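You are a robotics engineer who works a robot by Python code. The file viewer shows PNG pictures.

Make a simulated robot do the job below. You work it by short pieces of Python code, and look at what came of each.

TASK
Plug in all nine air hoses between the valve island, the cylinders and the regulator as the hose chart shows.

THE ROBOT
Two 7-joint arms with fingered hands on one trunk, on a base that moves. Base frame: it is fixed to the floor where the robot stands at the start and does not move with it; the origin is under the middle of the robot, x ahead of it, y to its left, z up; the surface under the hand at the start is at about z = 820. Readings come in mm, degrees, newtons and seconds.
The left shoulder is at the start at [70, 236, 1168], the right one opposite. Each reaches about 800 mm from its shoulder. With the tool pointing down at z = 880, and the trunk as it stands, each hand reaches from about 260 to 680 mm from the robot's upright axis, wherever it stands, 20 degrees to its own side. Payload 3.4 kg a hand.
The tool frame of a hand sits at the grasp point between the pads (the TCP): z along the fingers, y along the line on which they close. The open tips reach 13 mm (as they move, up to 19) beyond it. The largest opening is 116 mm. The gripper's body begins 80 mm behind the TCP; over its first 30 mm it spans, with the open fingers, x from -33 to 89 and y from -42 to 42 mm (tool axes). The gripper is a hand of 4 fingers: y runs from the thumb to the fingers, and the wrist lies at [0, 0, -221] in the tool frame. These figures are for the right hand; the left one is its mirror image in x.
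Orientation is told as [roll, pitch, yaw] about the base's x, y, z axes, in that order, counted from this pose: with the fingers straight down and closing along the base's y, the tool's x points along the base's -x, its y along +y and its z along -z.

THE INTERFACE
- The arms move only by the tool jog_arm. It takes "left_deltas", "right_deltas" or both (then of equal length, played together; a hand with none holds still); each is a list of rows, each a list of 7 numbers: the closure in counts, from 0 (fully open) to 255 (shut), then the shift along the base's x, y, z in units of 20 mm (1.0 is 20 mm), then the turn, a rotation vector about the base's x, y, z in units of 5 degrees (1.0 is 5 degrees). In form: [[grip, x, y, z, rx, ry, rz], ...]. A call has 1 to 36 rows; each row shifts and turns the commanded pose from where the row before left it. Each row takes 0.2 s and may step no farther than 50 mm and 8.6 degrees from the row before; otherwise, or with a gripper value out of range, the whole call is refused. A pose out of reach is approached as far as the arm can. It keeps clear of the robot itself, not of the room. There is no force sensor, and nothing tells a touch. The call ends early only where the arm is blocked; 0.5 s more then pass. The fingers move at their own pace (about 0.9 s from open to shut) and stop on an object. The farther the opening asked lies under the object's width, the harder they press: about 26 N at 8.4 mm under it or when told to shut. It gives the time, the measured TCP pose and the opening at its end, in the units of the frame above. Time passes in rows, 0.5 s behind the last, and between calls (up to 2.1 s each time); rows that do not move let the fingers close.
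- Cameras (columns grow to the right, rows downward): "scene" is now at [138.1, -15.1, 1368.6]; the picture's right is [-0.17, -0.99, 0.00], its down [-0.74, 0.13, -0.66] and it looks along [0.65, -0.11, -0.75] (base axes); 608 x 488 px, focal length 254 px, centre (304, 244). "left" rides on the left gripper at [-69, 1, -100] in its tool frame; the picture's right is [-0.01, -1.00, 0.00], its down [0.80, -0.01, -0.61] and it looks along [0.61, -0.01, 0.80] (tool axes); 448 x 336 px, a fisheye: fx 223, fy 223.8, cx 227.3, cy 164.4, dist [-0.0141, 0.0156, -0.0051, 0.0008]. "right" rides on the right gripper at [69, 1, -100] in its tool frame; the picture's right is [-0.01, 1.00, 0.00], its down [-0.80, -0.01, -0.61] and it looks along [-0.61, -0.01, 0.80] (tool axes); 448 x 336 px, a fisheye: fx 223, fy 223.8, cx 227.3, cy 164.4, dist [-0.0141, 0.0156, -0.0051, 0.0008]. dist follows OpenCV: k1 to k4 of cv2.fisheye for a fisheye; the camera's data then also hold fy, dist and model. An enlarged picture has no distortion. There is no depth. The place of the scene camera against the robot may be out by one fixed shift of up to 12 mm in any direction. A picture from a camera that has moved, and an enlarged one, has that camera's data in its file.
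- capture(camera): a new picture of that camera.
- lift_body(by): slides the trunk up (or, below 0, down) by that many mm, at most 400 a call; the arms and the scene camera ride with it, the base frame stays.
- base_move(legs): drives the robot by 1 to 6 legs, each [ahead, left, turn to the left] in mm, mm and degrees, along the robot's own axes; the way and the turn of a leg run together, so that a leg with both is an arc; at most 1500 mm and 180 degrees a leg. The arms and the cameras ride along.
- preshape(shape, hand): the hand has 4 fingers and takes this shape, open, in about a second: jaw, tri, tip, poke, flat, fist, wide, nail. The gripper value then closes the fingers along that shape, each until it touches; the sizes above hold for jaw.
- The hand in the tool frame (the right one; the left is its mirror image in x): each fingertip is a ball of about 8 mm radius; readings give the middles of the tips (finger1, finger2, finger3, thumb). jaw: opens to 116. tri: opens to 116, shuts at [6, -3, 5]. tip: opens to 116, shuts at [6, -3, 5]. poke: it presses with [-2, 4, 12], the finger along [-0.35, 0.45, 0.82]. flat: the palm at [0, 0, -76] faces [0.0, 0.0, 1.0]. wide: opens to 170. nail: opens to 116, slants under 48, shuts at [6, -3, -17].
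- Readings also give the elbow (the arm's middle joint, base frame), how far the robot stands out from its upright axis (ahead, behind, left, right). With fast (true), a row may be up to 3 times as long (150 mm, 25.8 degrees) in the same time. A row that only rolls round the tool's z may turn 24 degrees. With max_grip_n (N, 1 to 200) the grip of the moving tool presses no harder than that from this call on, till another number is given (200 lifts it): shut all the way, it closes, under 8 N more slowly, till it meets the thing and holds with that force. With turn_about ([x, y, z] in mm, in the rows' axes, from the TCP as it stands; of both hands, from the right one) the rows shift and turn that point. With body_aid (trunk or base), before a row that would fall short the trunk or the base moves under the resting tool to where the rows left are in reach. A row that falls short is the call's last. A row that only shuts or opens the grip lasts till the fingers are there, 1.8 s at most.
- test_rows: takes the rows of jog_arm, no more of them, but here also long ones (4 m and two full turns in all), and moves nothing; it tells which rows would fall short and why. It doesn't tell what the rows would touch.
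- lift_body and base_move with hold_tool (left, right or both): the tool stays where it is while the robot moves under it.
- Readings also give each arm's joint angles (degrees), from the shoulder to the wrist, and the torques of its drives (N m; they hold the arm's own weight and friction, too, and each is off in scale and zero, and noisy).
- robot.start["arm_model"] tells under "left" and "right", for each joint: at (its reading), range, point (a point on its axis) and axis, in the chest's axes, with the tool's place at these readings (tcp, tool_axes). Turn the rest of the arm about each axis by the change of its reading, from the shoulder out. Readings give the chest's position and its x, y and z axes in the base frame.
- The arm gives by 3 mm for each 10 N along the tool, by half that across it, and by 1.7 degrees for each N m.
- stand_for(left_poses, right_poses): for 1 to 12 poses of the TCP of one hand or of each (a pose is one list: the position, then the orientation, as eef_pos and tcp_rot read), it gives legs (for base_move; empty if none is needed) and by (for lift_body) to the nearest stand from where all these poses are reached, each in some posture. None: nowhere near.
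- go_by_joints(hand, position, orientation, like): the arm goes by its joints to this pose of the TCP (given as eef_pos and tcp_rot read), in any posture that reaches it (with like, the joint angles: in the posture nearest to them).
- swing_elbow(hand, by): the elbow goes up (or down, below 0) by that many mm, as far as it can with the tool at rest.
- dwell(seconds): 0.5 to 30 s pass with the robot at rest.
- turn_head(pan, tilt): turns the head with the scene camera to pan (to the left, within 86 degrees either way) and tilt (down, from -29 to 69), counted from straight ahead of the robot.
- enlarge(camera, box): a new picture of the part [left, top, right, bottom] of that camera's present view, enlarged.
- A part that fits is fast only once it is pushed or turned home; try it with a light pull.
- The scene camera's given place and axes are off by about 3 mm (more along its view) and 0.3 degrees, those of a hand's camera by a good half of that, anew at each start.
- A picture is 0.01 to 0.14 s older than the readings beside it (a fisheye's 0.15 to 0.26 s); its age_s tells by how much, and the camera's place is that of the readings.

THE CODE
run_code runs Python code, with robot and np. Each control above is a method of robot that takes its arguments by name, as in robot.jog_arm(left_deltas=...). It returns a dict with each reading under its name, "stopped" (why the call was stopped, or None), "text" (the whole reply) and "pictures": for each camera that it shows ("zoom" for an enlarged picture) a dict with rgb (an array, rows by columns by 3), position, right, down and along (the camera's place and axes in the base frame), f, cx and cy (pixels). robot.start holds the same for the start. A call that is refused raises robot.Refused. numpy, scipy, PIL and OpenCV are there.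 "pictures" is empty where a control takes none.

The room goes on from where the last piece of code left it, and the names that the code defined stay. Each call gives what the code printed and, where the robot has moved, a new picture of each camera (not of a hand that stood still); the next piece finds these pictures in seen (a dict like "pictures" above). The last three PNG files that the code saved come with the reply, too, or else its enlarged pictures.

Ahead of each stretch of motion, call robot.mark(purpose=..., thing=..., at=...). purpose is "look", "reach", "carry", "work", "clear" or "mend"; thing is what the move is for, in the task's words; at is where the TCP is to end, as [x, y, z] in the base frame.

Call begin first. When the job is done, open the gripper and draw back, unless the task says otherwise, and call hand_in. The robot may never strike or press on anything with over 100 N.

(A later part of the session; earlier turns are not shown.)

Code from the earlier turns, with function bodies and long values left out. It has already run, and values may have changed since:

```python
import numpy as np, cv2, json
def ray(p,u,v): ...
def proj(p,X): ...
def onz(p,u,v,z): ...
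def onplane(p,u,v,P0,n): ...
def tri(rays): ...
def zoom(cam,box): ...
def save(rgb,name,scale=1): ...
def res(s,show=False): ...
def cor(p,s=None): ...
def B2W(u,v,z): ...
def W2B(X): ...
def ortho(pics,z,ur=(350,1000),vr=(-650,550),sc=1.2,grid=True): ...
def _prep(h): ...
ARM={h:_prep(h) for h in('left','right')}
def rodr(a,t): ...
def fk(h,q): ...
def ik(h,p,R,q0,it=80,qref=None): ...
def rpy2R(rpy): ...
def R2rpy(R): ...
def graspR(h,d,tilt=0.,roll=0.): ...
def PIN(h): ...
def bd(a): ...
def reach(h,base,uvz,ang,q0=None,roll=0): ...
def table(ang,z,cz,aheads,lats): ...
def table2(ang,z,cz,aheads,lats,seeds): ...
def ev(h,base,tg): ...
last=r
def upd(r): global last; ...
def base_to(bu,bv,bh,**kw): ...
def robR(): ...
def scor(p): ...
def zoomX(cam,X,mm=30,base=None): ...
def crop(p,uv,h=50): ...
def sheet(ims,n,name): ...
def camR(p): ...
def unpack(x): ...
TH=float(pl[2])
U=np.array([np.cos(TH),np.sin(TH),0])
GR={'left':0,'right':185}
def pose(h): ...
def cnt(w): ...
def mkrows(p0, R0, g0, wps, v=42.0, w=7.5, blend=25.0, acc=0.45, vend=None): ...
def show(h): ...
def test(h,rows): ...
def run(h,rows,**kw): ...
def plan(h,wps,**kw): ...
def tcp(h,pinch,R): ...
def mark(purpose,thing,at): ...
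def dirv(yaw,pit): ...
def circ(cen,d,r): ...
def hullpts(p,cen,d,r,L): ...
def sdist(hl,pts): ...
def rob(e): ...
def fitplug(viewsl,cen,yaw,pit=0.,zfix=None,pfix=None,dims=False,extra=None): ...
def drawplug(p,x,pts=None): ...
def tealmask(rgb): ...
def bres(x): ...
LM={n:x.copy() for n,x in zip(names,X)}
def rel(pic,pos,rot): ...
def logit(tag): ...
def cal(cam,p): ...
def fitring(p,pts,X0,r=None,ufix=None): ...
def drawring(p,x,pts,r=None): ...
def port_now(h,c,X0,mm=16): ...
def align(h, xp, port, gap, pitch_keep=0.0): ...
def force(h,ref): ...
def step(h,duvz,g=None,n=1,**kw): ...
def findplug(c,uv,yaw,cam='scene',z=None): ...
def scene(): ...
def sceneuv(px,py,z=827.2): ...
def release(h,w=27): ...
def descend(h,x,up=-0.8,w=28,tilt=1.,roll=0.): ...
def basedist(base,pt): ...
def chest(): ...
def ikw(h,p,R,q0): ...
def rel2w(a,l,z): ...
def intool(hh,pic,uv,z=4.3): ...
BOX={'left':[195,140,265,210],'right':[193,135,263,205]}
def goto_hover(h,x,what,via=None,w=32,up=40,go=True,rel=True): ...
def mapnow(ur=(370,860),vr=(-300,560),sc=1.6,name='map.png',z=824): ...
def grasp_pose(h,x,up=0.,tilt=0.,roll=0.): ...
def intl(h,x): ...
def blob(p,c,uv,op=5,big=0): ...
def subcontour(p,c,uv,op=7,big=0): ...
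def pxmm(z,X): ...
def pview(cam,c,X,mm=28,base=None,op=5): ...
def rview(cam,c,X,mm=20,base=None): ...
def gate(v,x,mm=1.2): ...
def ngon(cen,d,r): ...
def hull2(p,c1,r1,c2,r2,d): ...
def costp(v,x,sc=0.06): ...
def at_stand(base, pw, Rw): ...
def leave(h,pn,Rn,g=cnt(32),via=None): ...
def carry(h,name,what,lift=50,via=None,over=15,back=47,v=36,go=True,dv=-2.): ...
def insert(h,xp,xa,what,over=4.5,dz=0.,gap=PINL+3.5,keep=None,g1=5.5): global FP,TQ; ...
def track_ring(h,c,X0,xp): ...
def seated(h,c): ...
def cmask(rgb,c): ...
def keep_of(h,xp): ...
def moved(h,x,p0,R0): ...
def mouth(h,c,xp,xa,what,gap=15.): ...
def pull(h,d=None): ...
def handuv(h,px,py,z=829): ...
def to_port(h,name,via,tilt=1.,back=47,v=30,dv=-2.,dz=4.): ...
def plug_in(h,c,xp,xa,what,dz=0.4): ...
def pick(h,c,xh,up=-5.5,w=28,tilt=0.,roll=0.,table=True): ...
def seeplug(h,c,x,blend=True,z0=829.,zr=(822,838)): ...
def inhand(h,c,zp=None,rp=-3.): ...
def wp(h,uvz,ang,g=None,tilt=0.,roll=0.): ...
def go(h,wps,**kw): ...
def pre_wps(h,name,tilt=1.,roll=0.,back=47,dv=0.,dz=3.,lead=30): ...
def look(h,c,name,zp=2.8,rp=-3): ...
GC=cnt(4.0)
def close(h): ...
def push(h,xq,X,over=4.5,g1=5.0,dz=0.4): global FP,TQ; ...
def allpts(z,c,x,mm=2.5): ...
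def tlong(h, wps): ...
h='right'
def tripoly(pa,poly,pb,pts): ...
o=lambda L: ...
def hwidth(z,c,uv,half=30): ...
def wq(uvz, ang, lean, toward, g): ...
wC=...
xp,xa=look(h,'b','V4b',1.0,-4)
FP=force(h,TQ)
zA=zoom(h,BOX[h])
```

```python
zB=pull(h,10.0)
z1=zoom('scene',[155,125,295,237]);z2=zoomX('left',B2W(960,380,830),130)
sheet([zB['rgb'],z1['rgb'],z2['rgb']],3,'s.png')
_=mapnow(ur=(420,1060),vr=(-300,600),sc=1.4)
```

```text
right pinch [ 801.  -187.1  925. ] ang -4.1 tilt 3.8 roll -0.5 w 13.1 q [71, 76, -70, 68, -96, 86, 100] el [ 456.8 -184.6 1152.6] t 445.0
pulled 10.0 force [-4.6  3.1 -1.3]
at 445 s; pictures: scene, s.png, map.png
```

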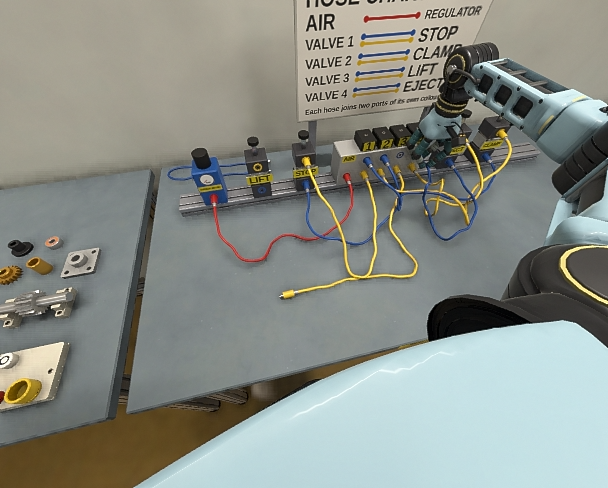

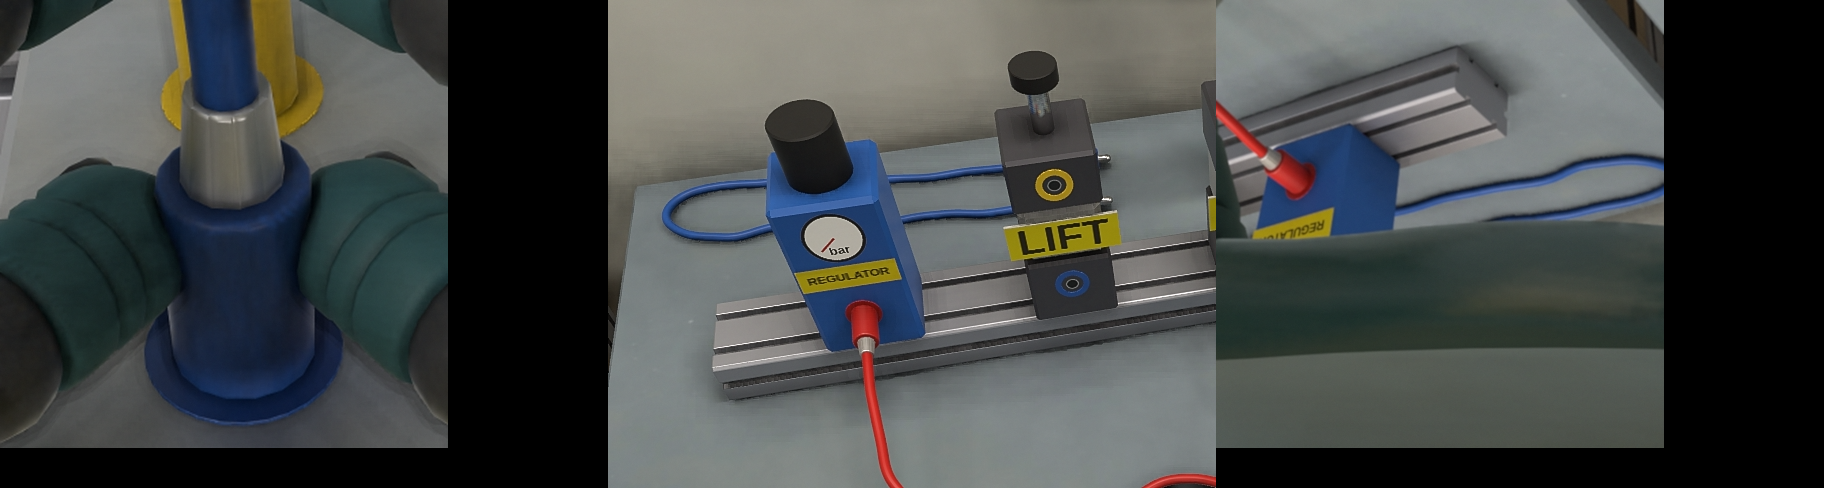

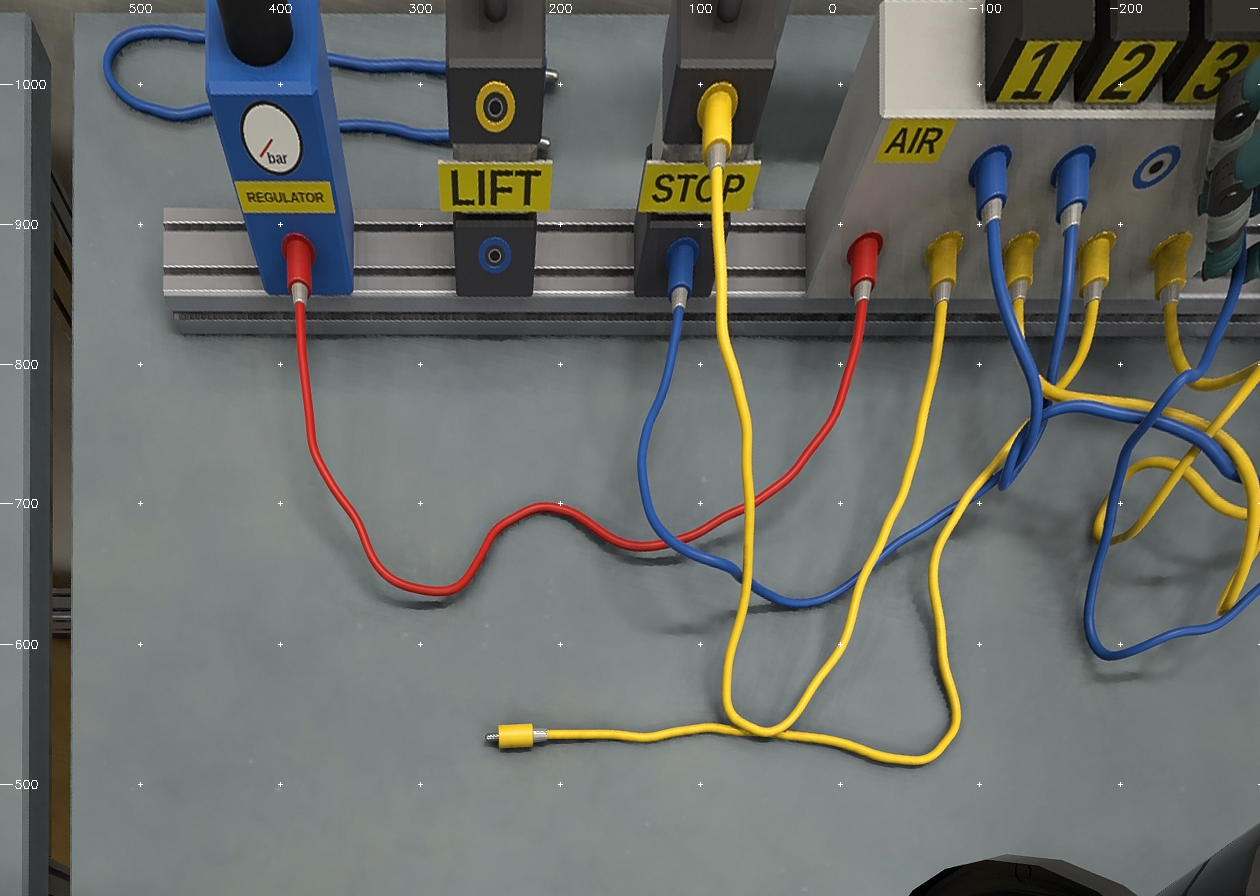

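```python
tg=[((954,230,828),-90),((954,230,870),-90),((940,260,1070),-95),((810,-136,925),0),((774,-136,925),0),((740,-130,950),-10),((740,-20,1050),-40)]
for b in[(360,-50,0),(360,-100,0),(360,-150,0),(360,-200,0),(340,-150,0),(340,-100,-10),(360,-150,-10),(360,-200,-10),(360,-200,10),(360,-100,-20)]:
    print(b,ev('left',(*b,1170),tg))
```

```text
(360, -50, 0) [37, 34, 16, 0, -12, 4, 28]
(360, -100, 0) [37, 33, 14, 0, -18, 2, 22]
(360, -150, 0) [32, 32, 12, 1, -14, 1, 18]
(360, -200, 0) [-11, 16, -15, 4, -3, 4, 16]
(340, -150, 0) [-10, 10, -11, 5, -3, 4, 22]
(340, -100, -10) [38, 34, 12, -9, -28, -10, 16]
(360, -150, -10) [38, 33, 11, -13, -29, -17, 9]
(360, -200, -10) [37, 33, 10, 0, -17, -2, 7]
(360, -200, 10) [-43, -36, -45, 11, 5, 11, 25]
(360, -100, -20) [41, 35, 5, -33, -42, -45, 4]
at 445 s; pictures: none, as the robot has not moved
```

```python
def base_path(pts):
    x,y,hd=last['robot x, y, heading'];a=np.radians(hd);P=np.array([x,y]);legs=[]
    for bu,bv,bh in pts:
        T=B2W(bu,bv,0)[:2];d=np.array([[np.cos(a),np.sin(a)],[-np.sin(a),np.cos(a)]])@(T-P);th=TH+np.radians(bh)-a
        if abs(th)>1e-3:
            Vm=np.array([[np.sin(th),-(1-np.cos(th))],[1-np.cos(th),np.sin(th)]])/th;d=np.linalg.solve(Vm,d)
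        legs.append([float(d[0]),float(d[1]),float(np.degrees(th))]);P=T;a+=th
    r=upd(robot.base_move(legs=legs));x,y,hd=r['robot x, y, heading'];print('base',W2B([x,y,0])[:2],round(hd-np.degrees(TH),1),r['stopped']);return r
h='right';p,R=pose(h);Rn=graspR(h,bd(55));pn=rel2w(345,-395,1075)
g0=GR[h];GR[h]=cnt(27)
wR=[(p-28*R[:,2]-14*U,R,cnt(27)),wp(h,(725,-170,1000),10,cnt(29)),(pn,Rn,cnt(30))]
t=test(h,plan(h,wR));print(t.split('\n')[0][:300]);GR[h]=g0
print(ev('left',(355,30,0,1170),tg[:3]))
if t.startswith('every'):
    release(h);mark('clear','blue hose in valve 4',pn);go(h,wR)
    h='left';mark('reach','blue hose for LIFT, behind the rail',B2W(954,249,828))
    r=upd(robot.turn_head(pan=12,tilt=50))
    base_path([(195,165,8),(352,30,0)]);show('left');show('right')
```

```text
every row is in reach
[38, 34, 18]
right pinch [ 798.7 -186.3  925. ] ang -4.1 tilt 3.5 roll -0.7 w 27.3 q [71, 76, -70, 68, -96, 87, 100] el [ 459.4 -183.4 1150.7] t 446.2
right pinch [ 624.6  -23.9 1068.8] ang 54.6 tilt -0.4 roll 0.0 w 29.6 q [79, 92, -56, 120, -77, 110, 80] el [ 393.1 -217.9 1188. ] t 448.8
base [349.8  33.3] 0.1 None
left pinch [ 749.2  416.3 1070.6] ang -44.9 tilt 0.2 roll 0.0 w 32.2 q [88, 85, -65, 112, -81, 111, 73] el [ 473.1  537.4 1183.9] t 453.6
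right pinch [ 713.1 -351.7 1070.8] ang 39.9 tilt -0.3 roll 0.1 w 30.0 q [79, 92, -56, 120, -77, 110, 80] el [ 440.6 -481.2 1189.7] t 453.6
at 454 s; pictures: scene, right, left
```

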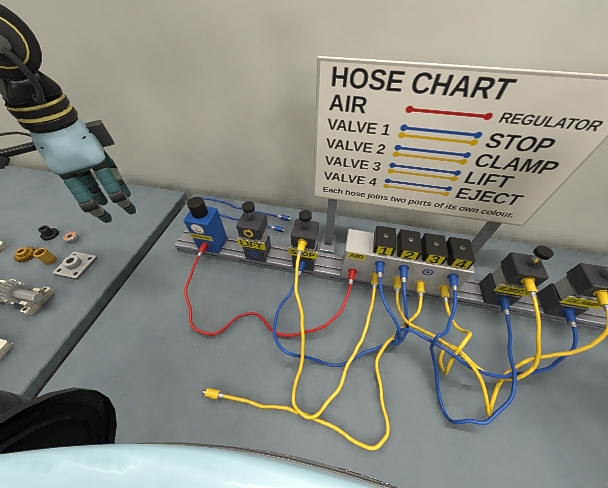

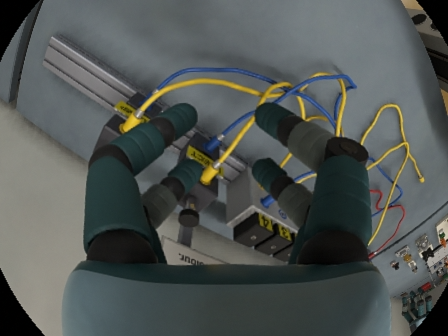

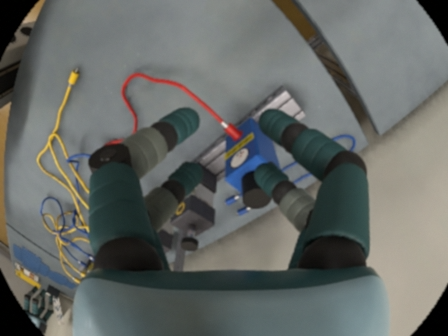

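```python
zs=cal('scene',zoom('scene',[175,170,345,306]));zl=cal('left',zoom('left',[150,110,310,270]))
xb,vb=findplug('b',(954,230),-90)
sheet([zs['rgb'],zl['rgb'],drawplug(vb[0],xb,vb[1])],3,'s.png')
```

```text
found [954.8 226.5 827.2] yaw -96.6 fit 0.181
at 454 s; pictures: s.png
```

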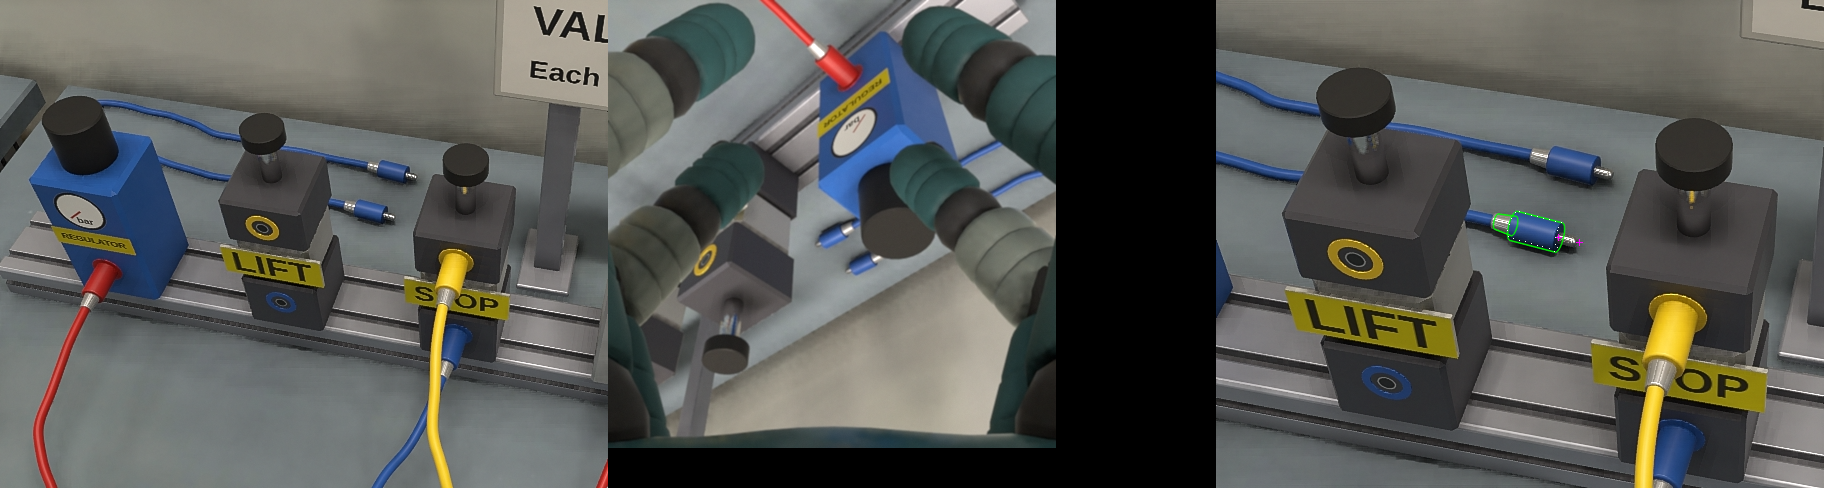

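```python
def T2(a,b):
    X,e=tri([ray(zs,*a),ray(zl,b[0]-608,b[1])]);return W2B(X),round(e[0],1)
print('LIFT knob top',T2((262,127),(726,358)))
print('REG knob top',T2((74,117),(897,232)))
print('LIFT top back-left corner',T2((243,140),(792,296)))
print('near plug',T2((368,212),(832,237)),'far',T2((392,171),(862,264)))
print('post foot',W2B(onz(zs,545,272,826)),'table back edge',W2B(onz(zs,400,137,820)),W2B(onz(zs,200,108,820)))
print('LIFT top back right',W2B(onz(zs,328,156,972)),'front right',W2B(onz(zs,303,205,972)),'front left',W2B(onz(zs,221,195,972)))
print('board corner',[W2B(onplane(zs,497,96,B2W(u,0,0),U)) for u in(915,935,955)])
x,y,hd=last['robot x, y, heading'];b=W2B([x,y,0])
for z in(828,870,1060):
    q,e,m,el=reach('left',(b[0],b[1],0,1170),(954,230,z),-95,[88,85,-65,112,-81,111,73]);_,_,P,A=fk('left',q);print(np.round(q),round(e,1),'elbow',np.round(P[3]+[b[0],b[1],1170]),'wrist',np.round(P[5]+[b[0],b[1],1170]))
```

```text
LIFT knob top (array([ 846.1,  246. , 1007.7]), 0.6)
REG knob top (array([846.9, 369.9, 992.8]), 0.4)
LIFT top back-left corner (array([868.6, 274.1, 969.9]), 2.1)
near plug (array([952.7, 227.8, 829.7]), 1.0) far (array([1001.7,  221.5,  828.5]), 0.2)
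post foot [923.6  80.1 826. ] table back edge [1051.9  228.4  820. ] [1050.5  414.6  820. ]
LIFT top back right [867.1 217.  972. ] front right [824.2 218.7 972. ] front left [821.6 269.  972. ]
board corner [array([915. , 120.7, 997.5]), array([935. , 124.1, 980.5]), array([955. , 127.4, 963.5])]
[ 78.  24. -91.  47. -90.  77.  17.] 0.0 elbow [ 673.  355. 1115.] wrist [ 957.  265. 1053.]
[ 83.  26. -92.  51. -88.  81.  20.] 0.0 elbow [ 673.  366. 1138.] wrist [ 957.  265. 1095.]
[ 106.   24. -100.   47.  -73.   96.   18.] 0.0 elbow [ 670.  355. 1238.] wrist [ 957.  265. 1285.]
at 454 s; pictures: none, as the robot has not moved
```

```python
xb=np.r_[B2W(953.5,227,828),-95,0];pg,Rg=grasp_pose(h,xb,60,0);pl_,Rl=grasp_pose(h,xb,-8)
wA=[wp(h,(880,300,1068),-80,cnt(29)),wp(h,(952,238,1035),-95,cnt(28)),(pg,Rg,cnt(28))]
t=test(h,plan(h,wA+[(pl_,Rl,cnt(27))]));print(t.split('\n')[0][:300])
if t.startswith('every'):
    mark('reach','blue hose for LIFT, first plug',pl_);go(h,wA,v=34)
    q=last['left_joint angles'];_,_,P,A=fk(h,q);C=np.array(last['chest position']);Ax=np.array(last['chest axes']).T
    print('elbow',W2B(C+Ax@P[3]),'wrist',W2B(C+Ax@P[5]))
    xh,vh=seeplug(h,'b',xb)
    sheet([drawplug(vh[0],xh,vh[1]),zoom('scene',[160,110,360,270])['rgb']],2,'s.png')
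```

```text
every row is in reach
left pinch [953.6 230.2 890. ] ang -95.1 tilt -0.1 roll 0.2 w 29.3 q [81, 29, -84, 58, -98, 87, 24] el [ 673.9  371.5 1133.1] t 457.0
elbow [ 674.9  371.5 1137.3] wrist [ 953.   248.1 1118.5]
hand sees [955.5 225.1 827.1] [-96.8   2.1] fit 0.032
  blended [955.6 225.7 828. ] [-96.8   1.4]
at 457 s; pictures: scene, left, s.png
```

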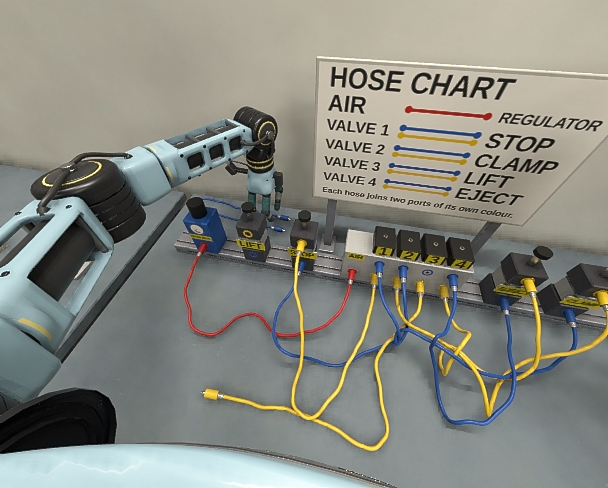

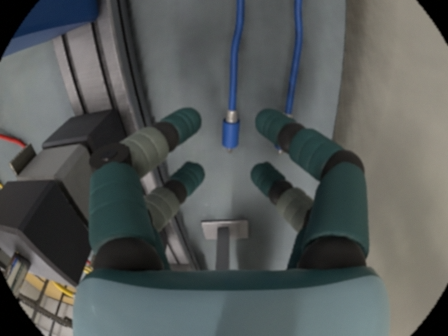

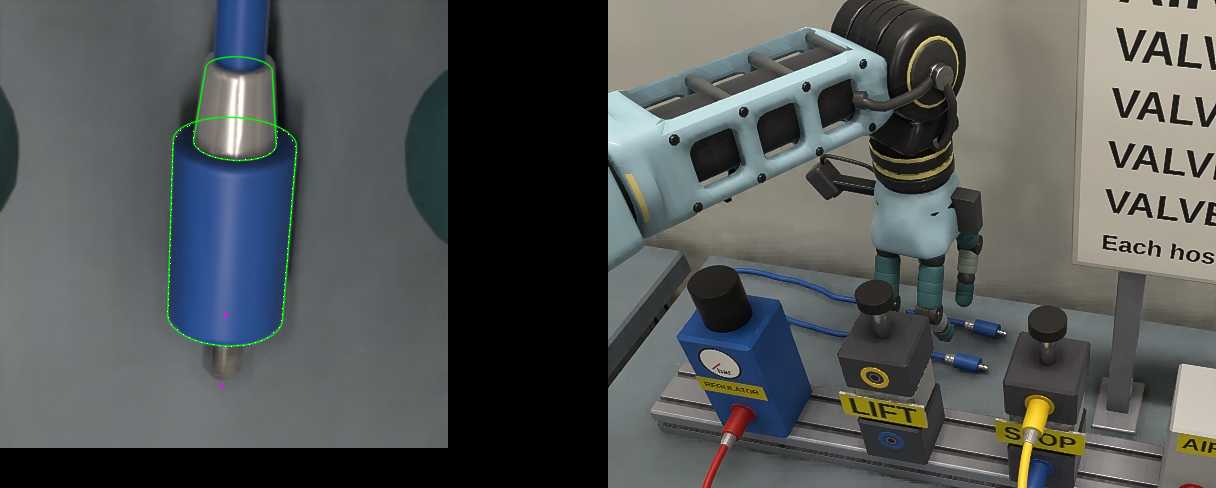

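```python
xg=xh.copy();xg[2]=829.0
pg,Rg=grasp_pose(h,xg,12,0);go(h,[(pg,Rg,cnt(28))],v=22)
ok=pick(h,'b',xg,up=-5.8,w=27,tilt=-0.3);print(ok,last['left_fingertips'])
zw=zoom(h,[160,70,300,210]);save(zw['rgb'],'g.png')
```

```text
left pinch [958.1 228.3 844.1] ang -96.7 tilt 0.1 roll -0.0 w 29.3 q [77, 26, -85, 53, -99, 82, 21] el [ 675.3  358.7 1115.4] t 458.4
left pinch [954.2 228.2 828.3] ang -96.6 tilt -0.1 roll -0.2 w 29.3 q [75, 25, -86, 52, -99, 80, 20] el [ 676.2  358.4 1112.9] t 459.6
contact [ 1.  -1.1 -9.4]
plug [955.5 224.4 828.2] yaw/pit [-96.9   1.4] in tool [ 3.7 -1.7  0.1] rel pitch 1.5 yaw 0.3 fit 0.037
left pinch [953.3 229.3 828.2] ang -96.8 tilt -0.1 roll 0.2 w 10.8 q [75, 25, -86, 52, -99, 80, 20] el [ 673.   356.6 1110.8] t 460.7
plug [950.1 225.9 828. ] yaw/pit [-100.7    1.6] in tool [3.7 2.8 0.2] rel pitch 1.7 yaw 3.9 fit 0.038
True [[-19.5, 8.2, 2.9], [19.2, 15.0, 3.6], [18.9, -8.5, 2.5], [-18.3, -9.5, 3.2]]
at 461 s; pictures: scene, left, s.png, g.png
```

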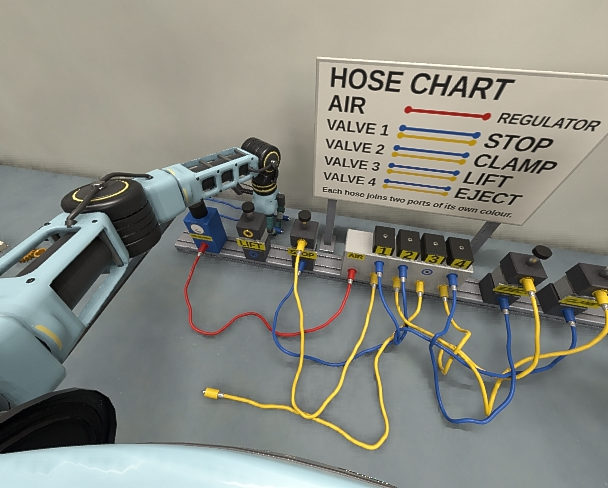

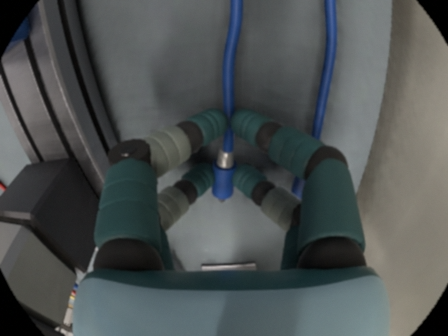

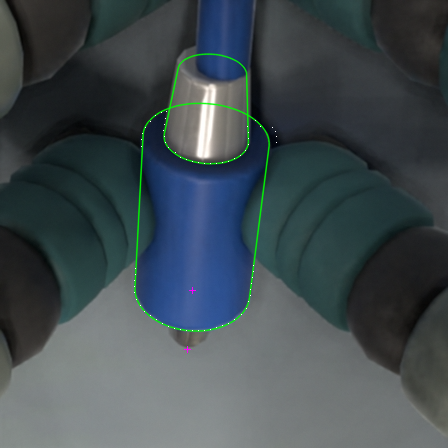

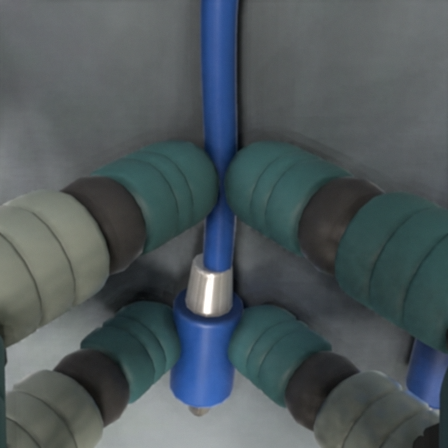

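```python
tq=last[h+'_joint torques'];d=B2W(-1.5,0,-3.0)/20
run(h,[[cnt(20),0,0,0,0,0,0],[cnt(20),*map(float,d),0,0,0],[cnt(20),0,0,0,0,0,0],[cnt(20),0,0,0,0,0,0],[GC,0,0,0,0,0,0],[GC,0,0,0,0,0,0]],max_grip_n=22)
print(force(h,tq),last['left_fingertips'])
x9,v9=inhand(h,'b');sheet([drawplug(v9[0],x9,v9[1]),zoom(h,[160,70,300,210])['rgb']],2,'s.png')
```

```text
left pinch [954.6 228.6 829.4] ang -96.6 tilt 0.2 roll -0.3 w 7.0 q [75, 26, -86, 52, -99, 80, 20] el [ 677.5  358.9 1111.8] t 463.6
[ -6.8  -1.4 -10.4] [[-19.5, 10.1, 5.0], [18.1, 16.2, 5.6], [19.8, -19.1, 6.3], [-18.3, -10.5, 5.3]]
plug [953.9 225.6 828.4] yaw/pit [-98.    1.2] in tool [3.  0.4 0.9] rel pitch 1.0 yaw 1.5 fit 0.046
at 464 s; pictures: scene, left, s.png
```

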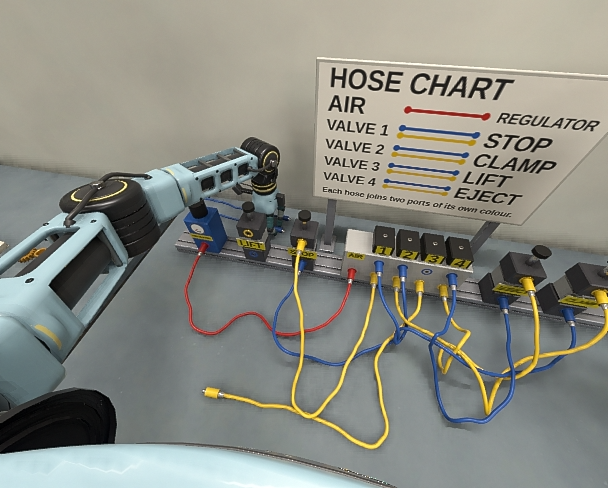

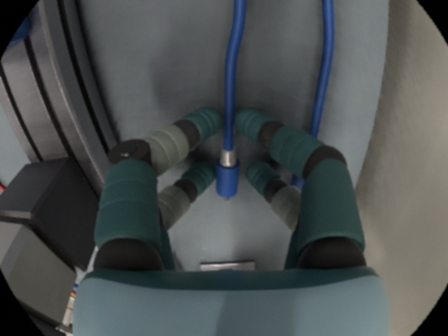

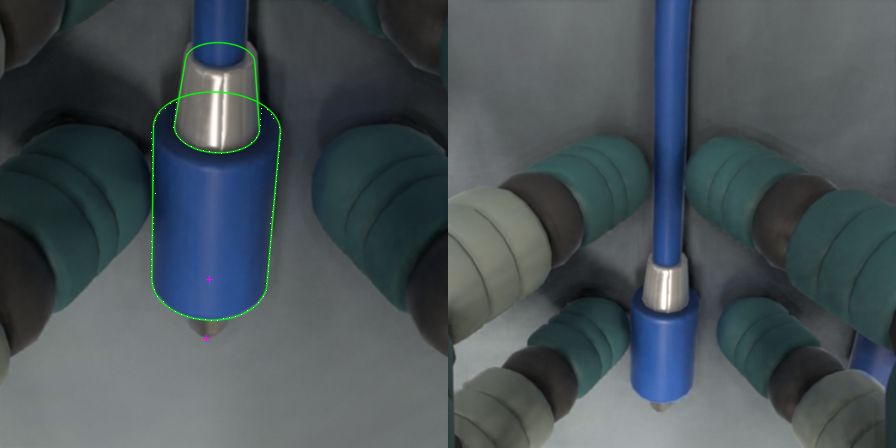

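```python
d=B2W(0.5,0,1.0)/20
run(h,[[255,*map(float,d),0,0,0],[255,0,0,0,0,0,0]],max_grip_n=22)
print(force(h,tq),last['left_fingertips'])
x9,v9=inhand(h,'b');sheet([drawplug(v9[0],x9,v9[1]),zoom(h,[160,70,300,210])['rgb']],2,'s.png')
```

```text
left pinch [954.1 228.5 829.6] ang -96.7 tilt -0.6 roll -0.4 w 0.2 q [76, 25, -86, 52, -100, 80, 21] el [ 674.7  357.5 1111.4] t 464.7
[-5.4  0.2 -7.7] [[-19.1, 7.5, 5.1], [18.5, 11.0, 4.1], [18.8, -12.9, 4.7], [-18.9, -7.9, 6.0]]
plug [955.3 226.  829.6] yaw/pit [-94.4   1. ] in tool [ 2.3 -1.4 -0. ] rel pitch 1.6 yaw -2.3 fit 0.035
at 465 s; pictures: scene, left, s.png
```

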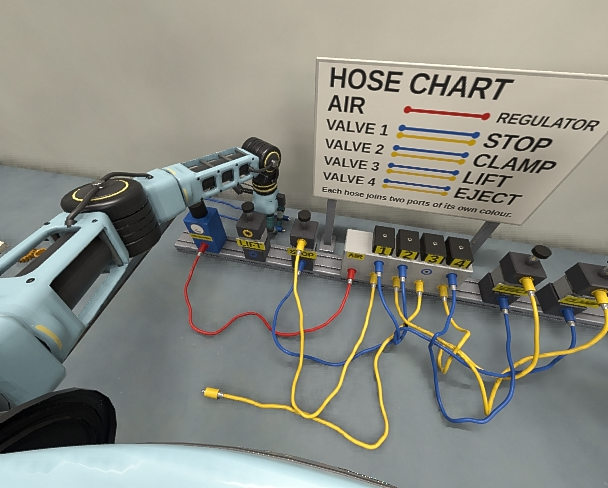

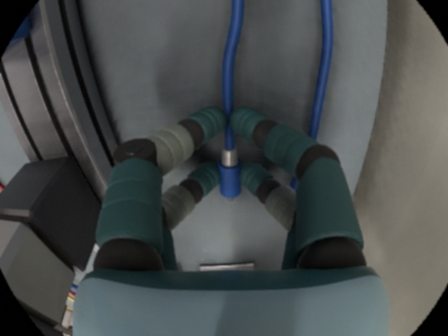

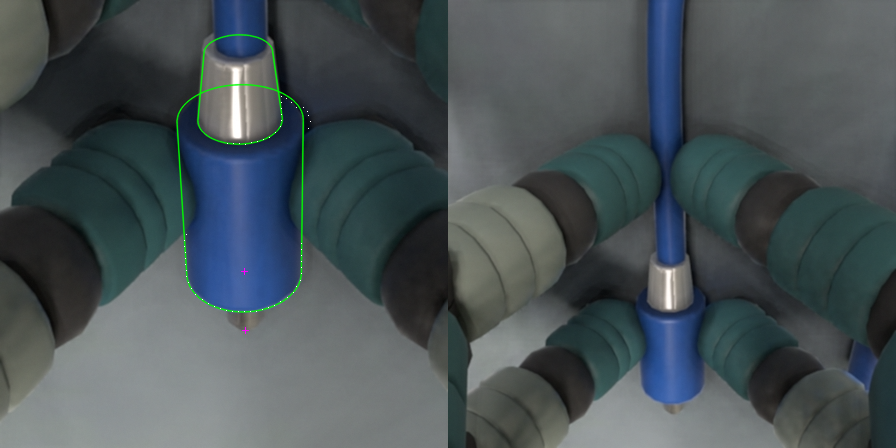

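```python
GC=255
mark('carry','blue hose, first plug to valve 3',tcp(h,LM['V3b']-16*U,graspR(h,U,4)))
wB=[wp(h,(954,230,870),-96,tilt=3),wp(h,(948,262,1010),-100,tilt=12),wp(h,(905,300,1090),-115,tilt=18),wp(h,(810,315,1150),-135,tilt=20),wp(h,(735,310,1185),-140,tilt=22)]
go(h,wB,v=30,w=6)
x9,v9=inhand(h,'b');print(last['left_fingertips'])
sheet([drawplug(v9[0],x9,v9[1]),zoom('scene',[140,130,340,290])['rgb']],2,'s.png')
```

```text
left pinch [ 734.6  309.7 1179.5] ang -139.9 tilt 22.2 roll 0.4 w 0.2 q [133, 59, -110, 88, -46, 115, -13] el [ 548.2  488.9 1278.4] t 469.5
plug [ 731.8  305.2 1177.7] yaw/pit [-138.6   23. ] in tool [ 3.9 -1.7  3.6] rel pitch 0.8 yaw -1.2 fit 0.047
[[-19.1, 7.5, 5.1], [18.9, 9.6, 5.0], [18.8, -12.9, 4.7], [-18.9, -7.9, 6.0]]
at 469 s; pictures: scene, left, s.png
```

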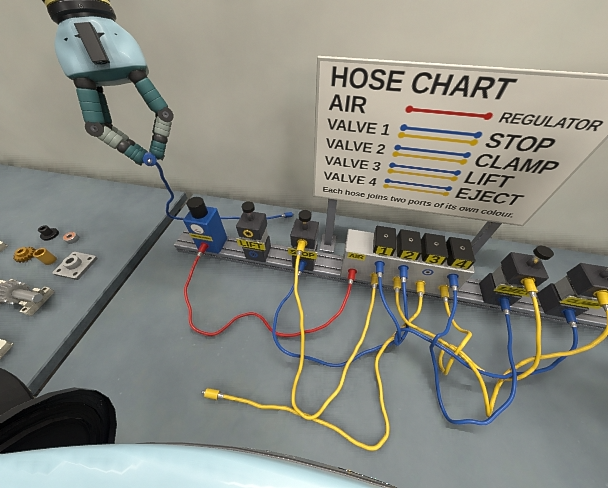

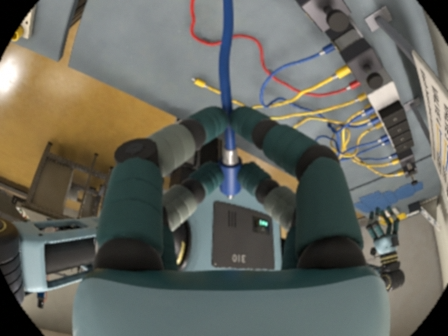

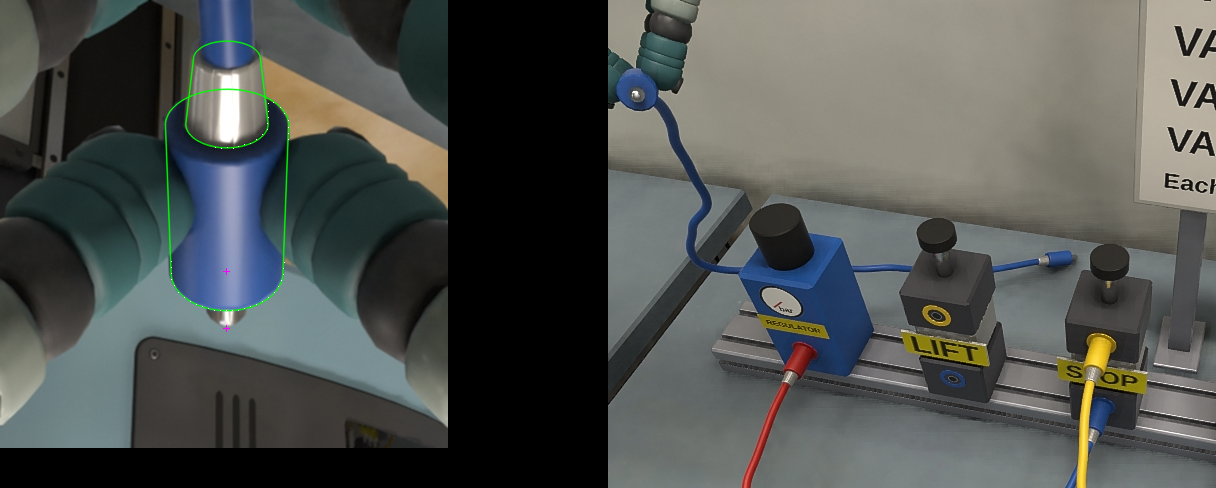

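```python
x9,v9=inhand(h,'b');p,R=pose(h)
zs=cal('scene',zoomX('scene',x9[:3],12));im=np.ascontiguousarray(zs['rgb']).copy()
for t in last['left_fingertips']: cv2.drawMarker(im,tuple(np.round(proj(zs,p+R@np.array(t))).astype(int).tolist()),(255,0,255),cv2.MARKER_CROSS,7,1)
sheet([drawplug(v9[0],x9,v9[1]),im],2,'s.png')
```

```text
plug [ 732.1  305.5 1177.8] yaw/pit [-138.1   22.8] in tool [ 3.6 -1.6  3.3] rel pitch 0.6 yaw -1.6 fit 0.046
at 469 s; pictures: s.png
```

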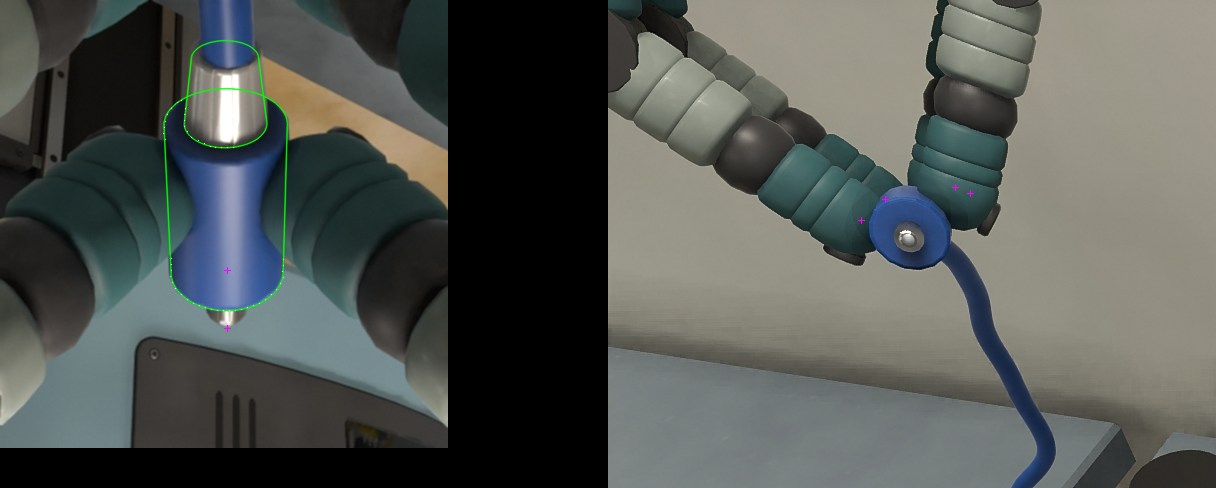

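```python
for a1,t1,a2,t2 in((-130,28,-135,30),(-115,30,-115,35),(-100,35,-100,45)):
    wD=[wp(h,(755,235,1290),a1,tilt=t1),wp(h,(700,215,1335),a1,tilt=t1),wp(h,(590,235,1340),a2,tilt=t2)]
    print(a1,t1,test(h,plan(h,wD,v=26,w=6)).split('\n')[0][:260])
print(ARM['left'][1])
```

```text
-130 28 left hand would fall short: row 10, 11, 12, 13, 14 (row 10: joint 1, 3, 6 at its end (1 is at the shoulder); short by 6.0 mm and 0.0 degrees; the last pose is in reach with the trunk moved by 50.0 mm; with body_aid the robot looks for a place from which the ro
-115 30 every row is in reach
-100 35 every row is in reach
[[ -66.  170.]
 [ -23.  147.]
 [-147.  147.]
 [   2.  144.]
 [-164.  164.]
 [-115.  115.]
 [-172.  172.]]
at 469 s; pictures: scene
```

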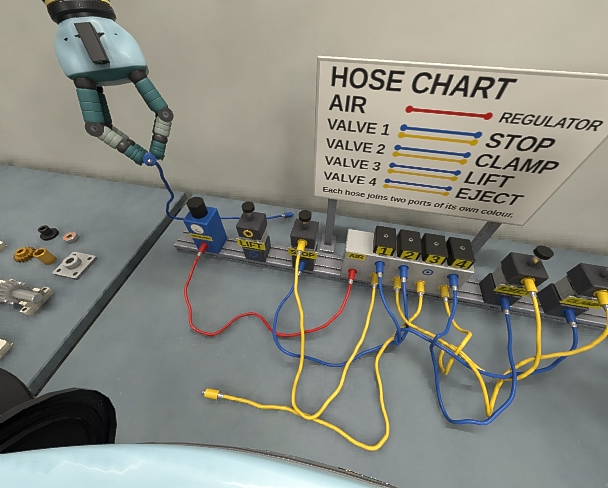

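```python
go(h,[wp(h,(750,250,1255),-120,tilt=30),wp(h,(760,190,1325),-108,tilt=38)],v=26,w=6)
x9,v9=inhand(h,'b')
zs=cal('scene',zoom('scene',[130,90,380,290]));zr=zoomX('right',B2W(900,300,950),200)
sheet([zs['rgb']]+([zr['rgb']] if zr else []),2,'s.png')
```

```text
left pinch [ 760.2  191.8 1322.2] ang -108.3 tilt 37.9 roll -0.1 w 0.2 q [139, 46, -105, 73, -24, 106, 27] el [ 568.1  442.5 1329.1] t 471.8
plug [ 760.2  187.3 1321.7] yaw/pit [-107.    37.7] in tool [ 3.  -1.4  3. ] rel pitch -0.2 yaw -1.0 fit 0.055
at 472 s; pictures: scene, left, s.png
```

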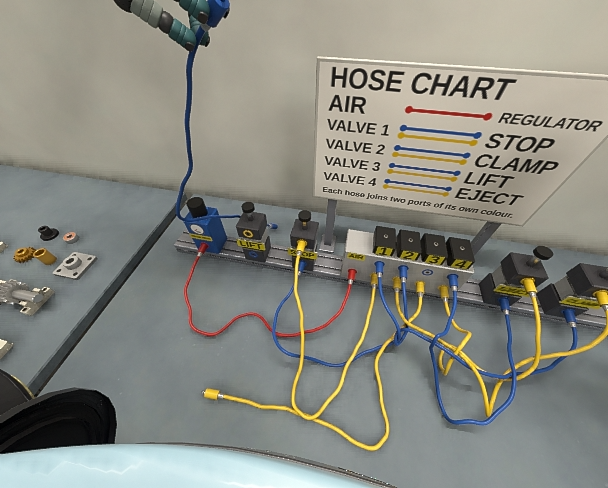

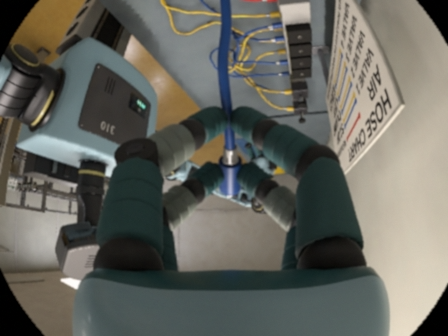

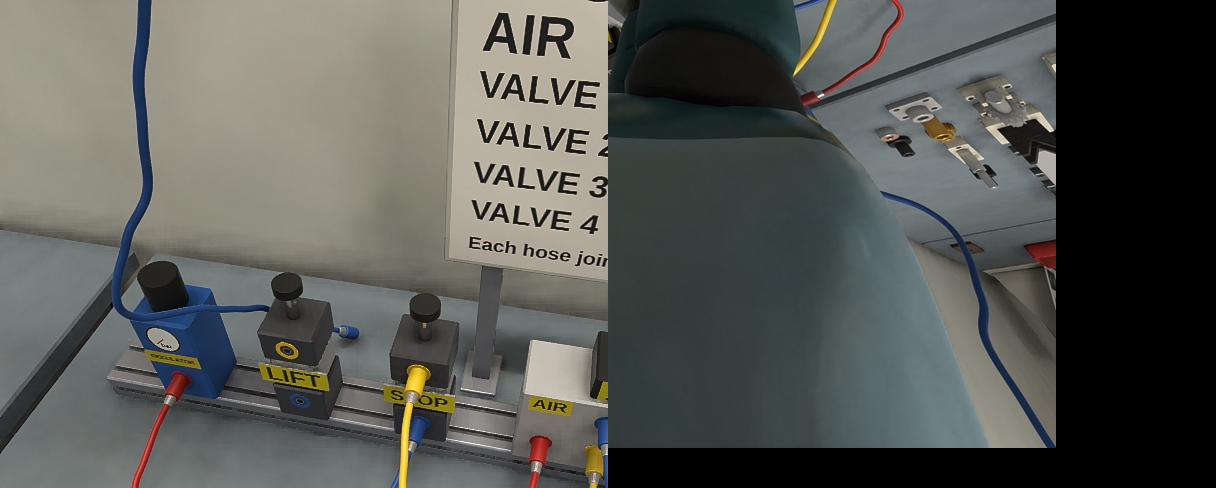

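```python
wE=[wp(h,(750,272,1350),-108,tilt=40),wp(h,(690,285,1392),-106,tilt=43),wp(h,(600,280,1392),-104,tilt=45)]
go(h,wE,v=18,w=6)
x9,v9=inhand(h,'b')
zs=cal('scene',zoom('scene',[60,130,310,330]));zr=zoomX('right',B2W(750,300,950),200)
sheet([zs['rgb']]+([zr['rgb']] if zr else []),2,'s.png')
```

```text
16 left hand would fall short: row 7, 8, 9 (row 7: joint 3, 6 at its end (1 is at the shoulder); short by 14.0 mm and 1.0 degrees; another posture of the arm reaches the last pose; with body_aid the robot looks for a place from which the rows are in reach)
left fingertips at the last pose, as now bent (base frame): [[657.0, 140.0, 1366.0], [642.0, 117.0, 1393.0], [662.0, 107.0, 1393.0], [671.0, 132.0, 1365.0]]
Traceback (most recent call last):
  File "code209", line 2, in <module>
    go(h,wE,v=18,w=6)
    ~~^^^^^^^^^^^^^^^
  File "code103", line 6, in go
    if not t.startswith('every row'): print(len(rows),t[:500]);raise RuntimeError('out of reach')
                                                               ^^^^^^^^^^^^^^^^^^^^^^^^^^^^^^^^^^
RuntimeError: out of reach
at 472 s; pictures: scene
```

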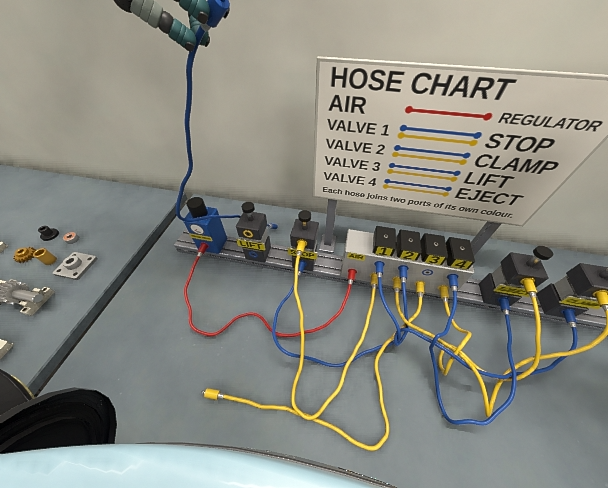

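```python
best=None
for rl in(10,18,26):
    wE=[wp(h,(750,272,1350),-102,tilt=42,roll=rl*0.6),wp(h,(690,285,1388),-98,tilt=45,roll=rl),wp(h,(600,280,1388),-96,tilt=47,roll=rl)]
    t=test(h,plan(h,wE,v=18,w=6));print(rl,t.split('\n')[0][:200])
    if t.startswith('every'): best=rl;break
if best:
    go(h,wE,v=18,w=6)
    x9,v9=inhand(h,'b')
    zs=cal('scene',zoom('scene',[60,130,310,330]));zr=zoomX('right',B2W(750,300,950),200)
    sheet([zs['rgb']]+([zr['rgb']] if zr else []),2,'s.png')
```

```text
10 every row is in reach
left pinch [ 598.4  278.9 1389.5] ang -106.4 tilt 46.3 roll -10.0 w 0.2 q [155, 76, -90, 94, -20, 110, 52] el [ 463.4  524.7 1257.7] t 475.5
plug [ 600.3  404.6 1385.6] yaw/pit [-118.2  -51. ] in tool [-86.4  11.3 -90.6] rel pitch -66.7 yaw 21.7 fit 0.165
at 475 s; pictures: scene, left, s.png
```

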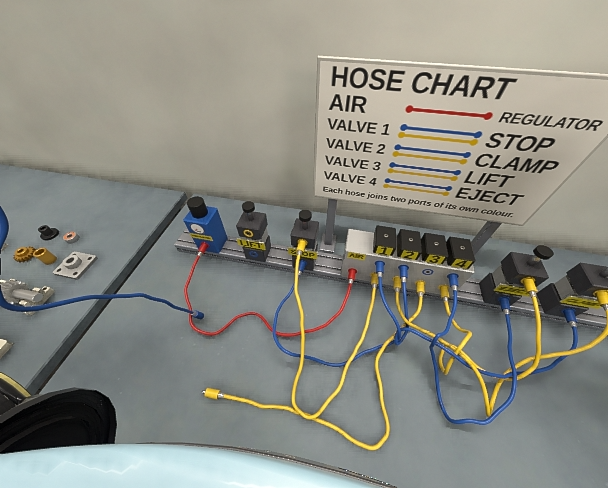

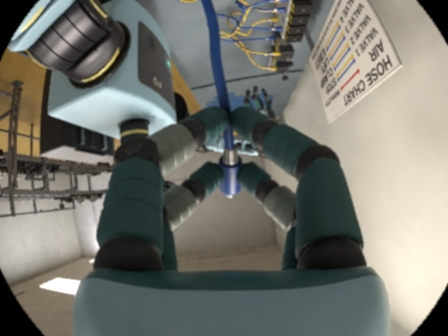

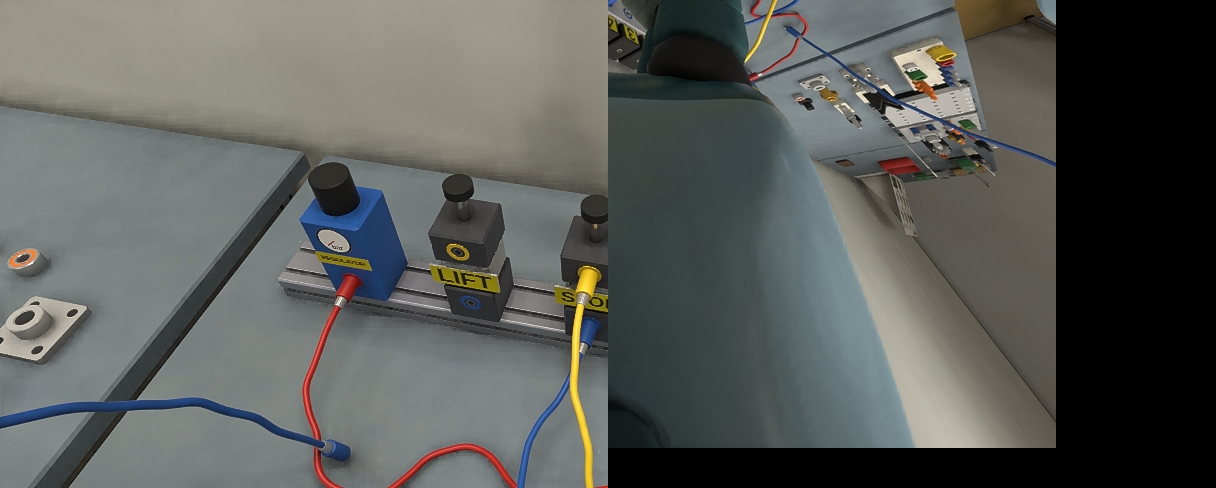

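```python
zrc=cal('right',zr)
X,e=tri([ray(zs,337,450),ray(zrc,792-608,32)]);print(W2B(X),e)
P_=tripoly(zs,[(325,444),(285,432),(250,415),(200,402),(130,406),(60,410),(2,422)],zrc,[(820-608,50),(860-608,80),(900-608,103),(950-608,126),(1000-608,145)])
save(zoom(h,[170,90,290,210])['rgb'],'g.png')
for wF in([wp(h,(545,305,1380),-98,tilt=45,roll=4),wp(h,(545,275,1300),-98,tilt=38,roll=-4),wp(h,(560,230,1230),-95,tilt=32,roll=-14)],):
    print(test(h,plan(h,wF,v=20,w=6)).split('\n')[0][:300])
```

```text
[663.1 323.1 837.9] [0.5397613703179804, 0.5397613703177313]
   [647.  326.8 893.1] 0.0
   [630.8 449.1 928.3] 0.0
   [ 615.2  319.7 1012.3] 50.0
   [ 595.4  264.5 1061.6] 50.0
   [ 579.   218.8 1093.9] 50.0
left hand would fall short: row 4, 5 (row 4: joint 1, 6 at its end (1 is at the shoulder); short by 4.0 mm and 1.0 degrees; another posture of the arm reaches the last pose; with body_aid the robot looks for a place from which the rows are in reach)
at 475 s; pictures: scene, g.png
```

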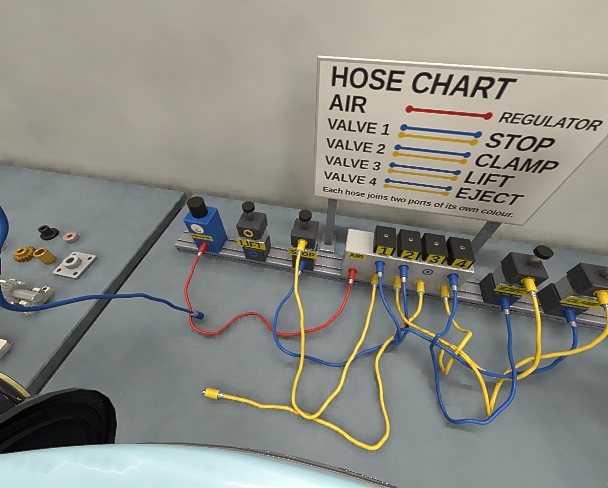

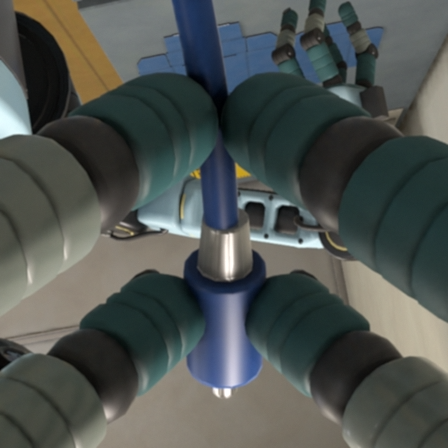

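```python
wF=[wp(h,(675,275,1392),-98,tilt=45,roll=10),wp(h,(680,235,1345),-97,tilt=42,roll=6),wp(h,(672,165,1260),-95,tilt=34,roll=0),wp(h,(670,125,1160),-90,tilt=26,roll=-4)]
go(h,wF,v=22,w=6,blend=15)
x9,v9=inhand(h,'b')
zr=zoomX('right',B2W(720,280,880),130)
sheet([zoom('scene',[130,200,330,360])['rgb']]+([zr['rgb']] if zr else []),2,'s.png')
```

```text
left pinch [ 669.6  125.3 1160. ] ang -88.4 tilt 26.0 roll 3.9 w 0.2 q [136, 63, -102, 126, -41, 80, 65] el [ 531.9  494.1 1280.3] t 479.5
plug [ 671.   120.1 1156.6] yaw/pit [-87.5  22.3] in tool [ 3.2 -1.6  5.3] rel pitch -3.6 yaw -1.1 fit 0.052
at 481 s; pictures: scene, left, s.png
```

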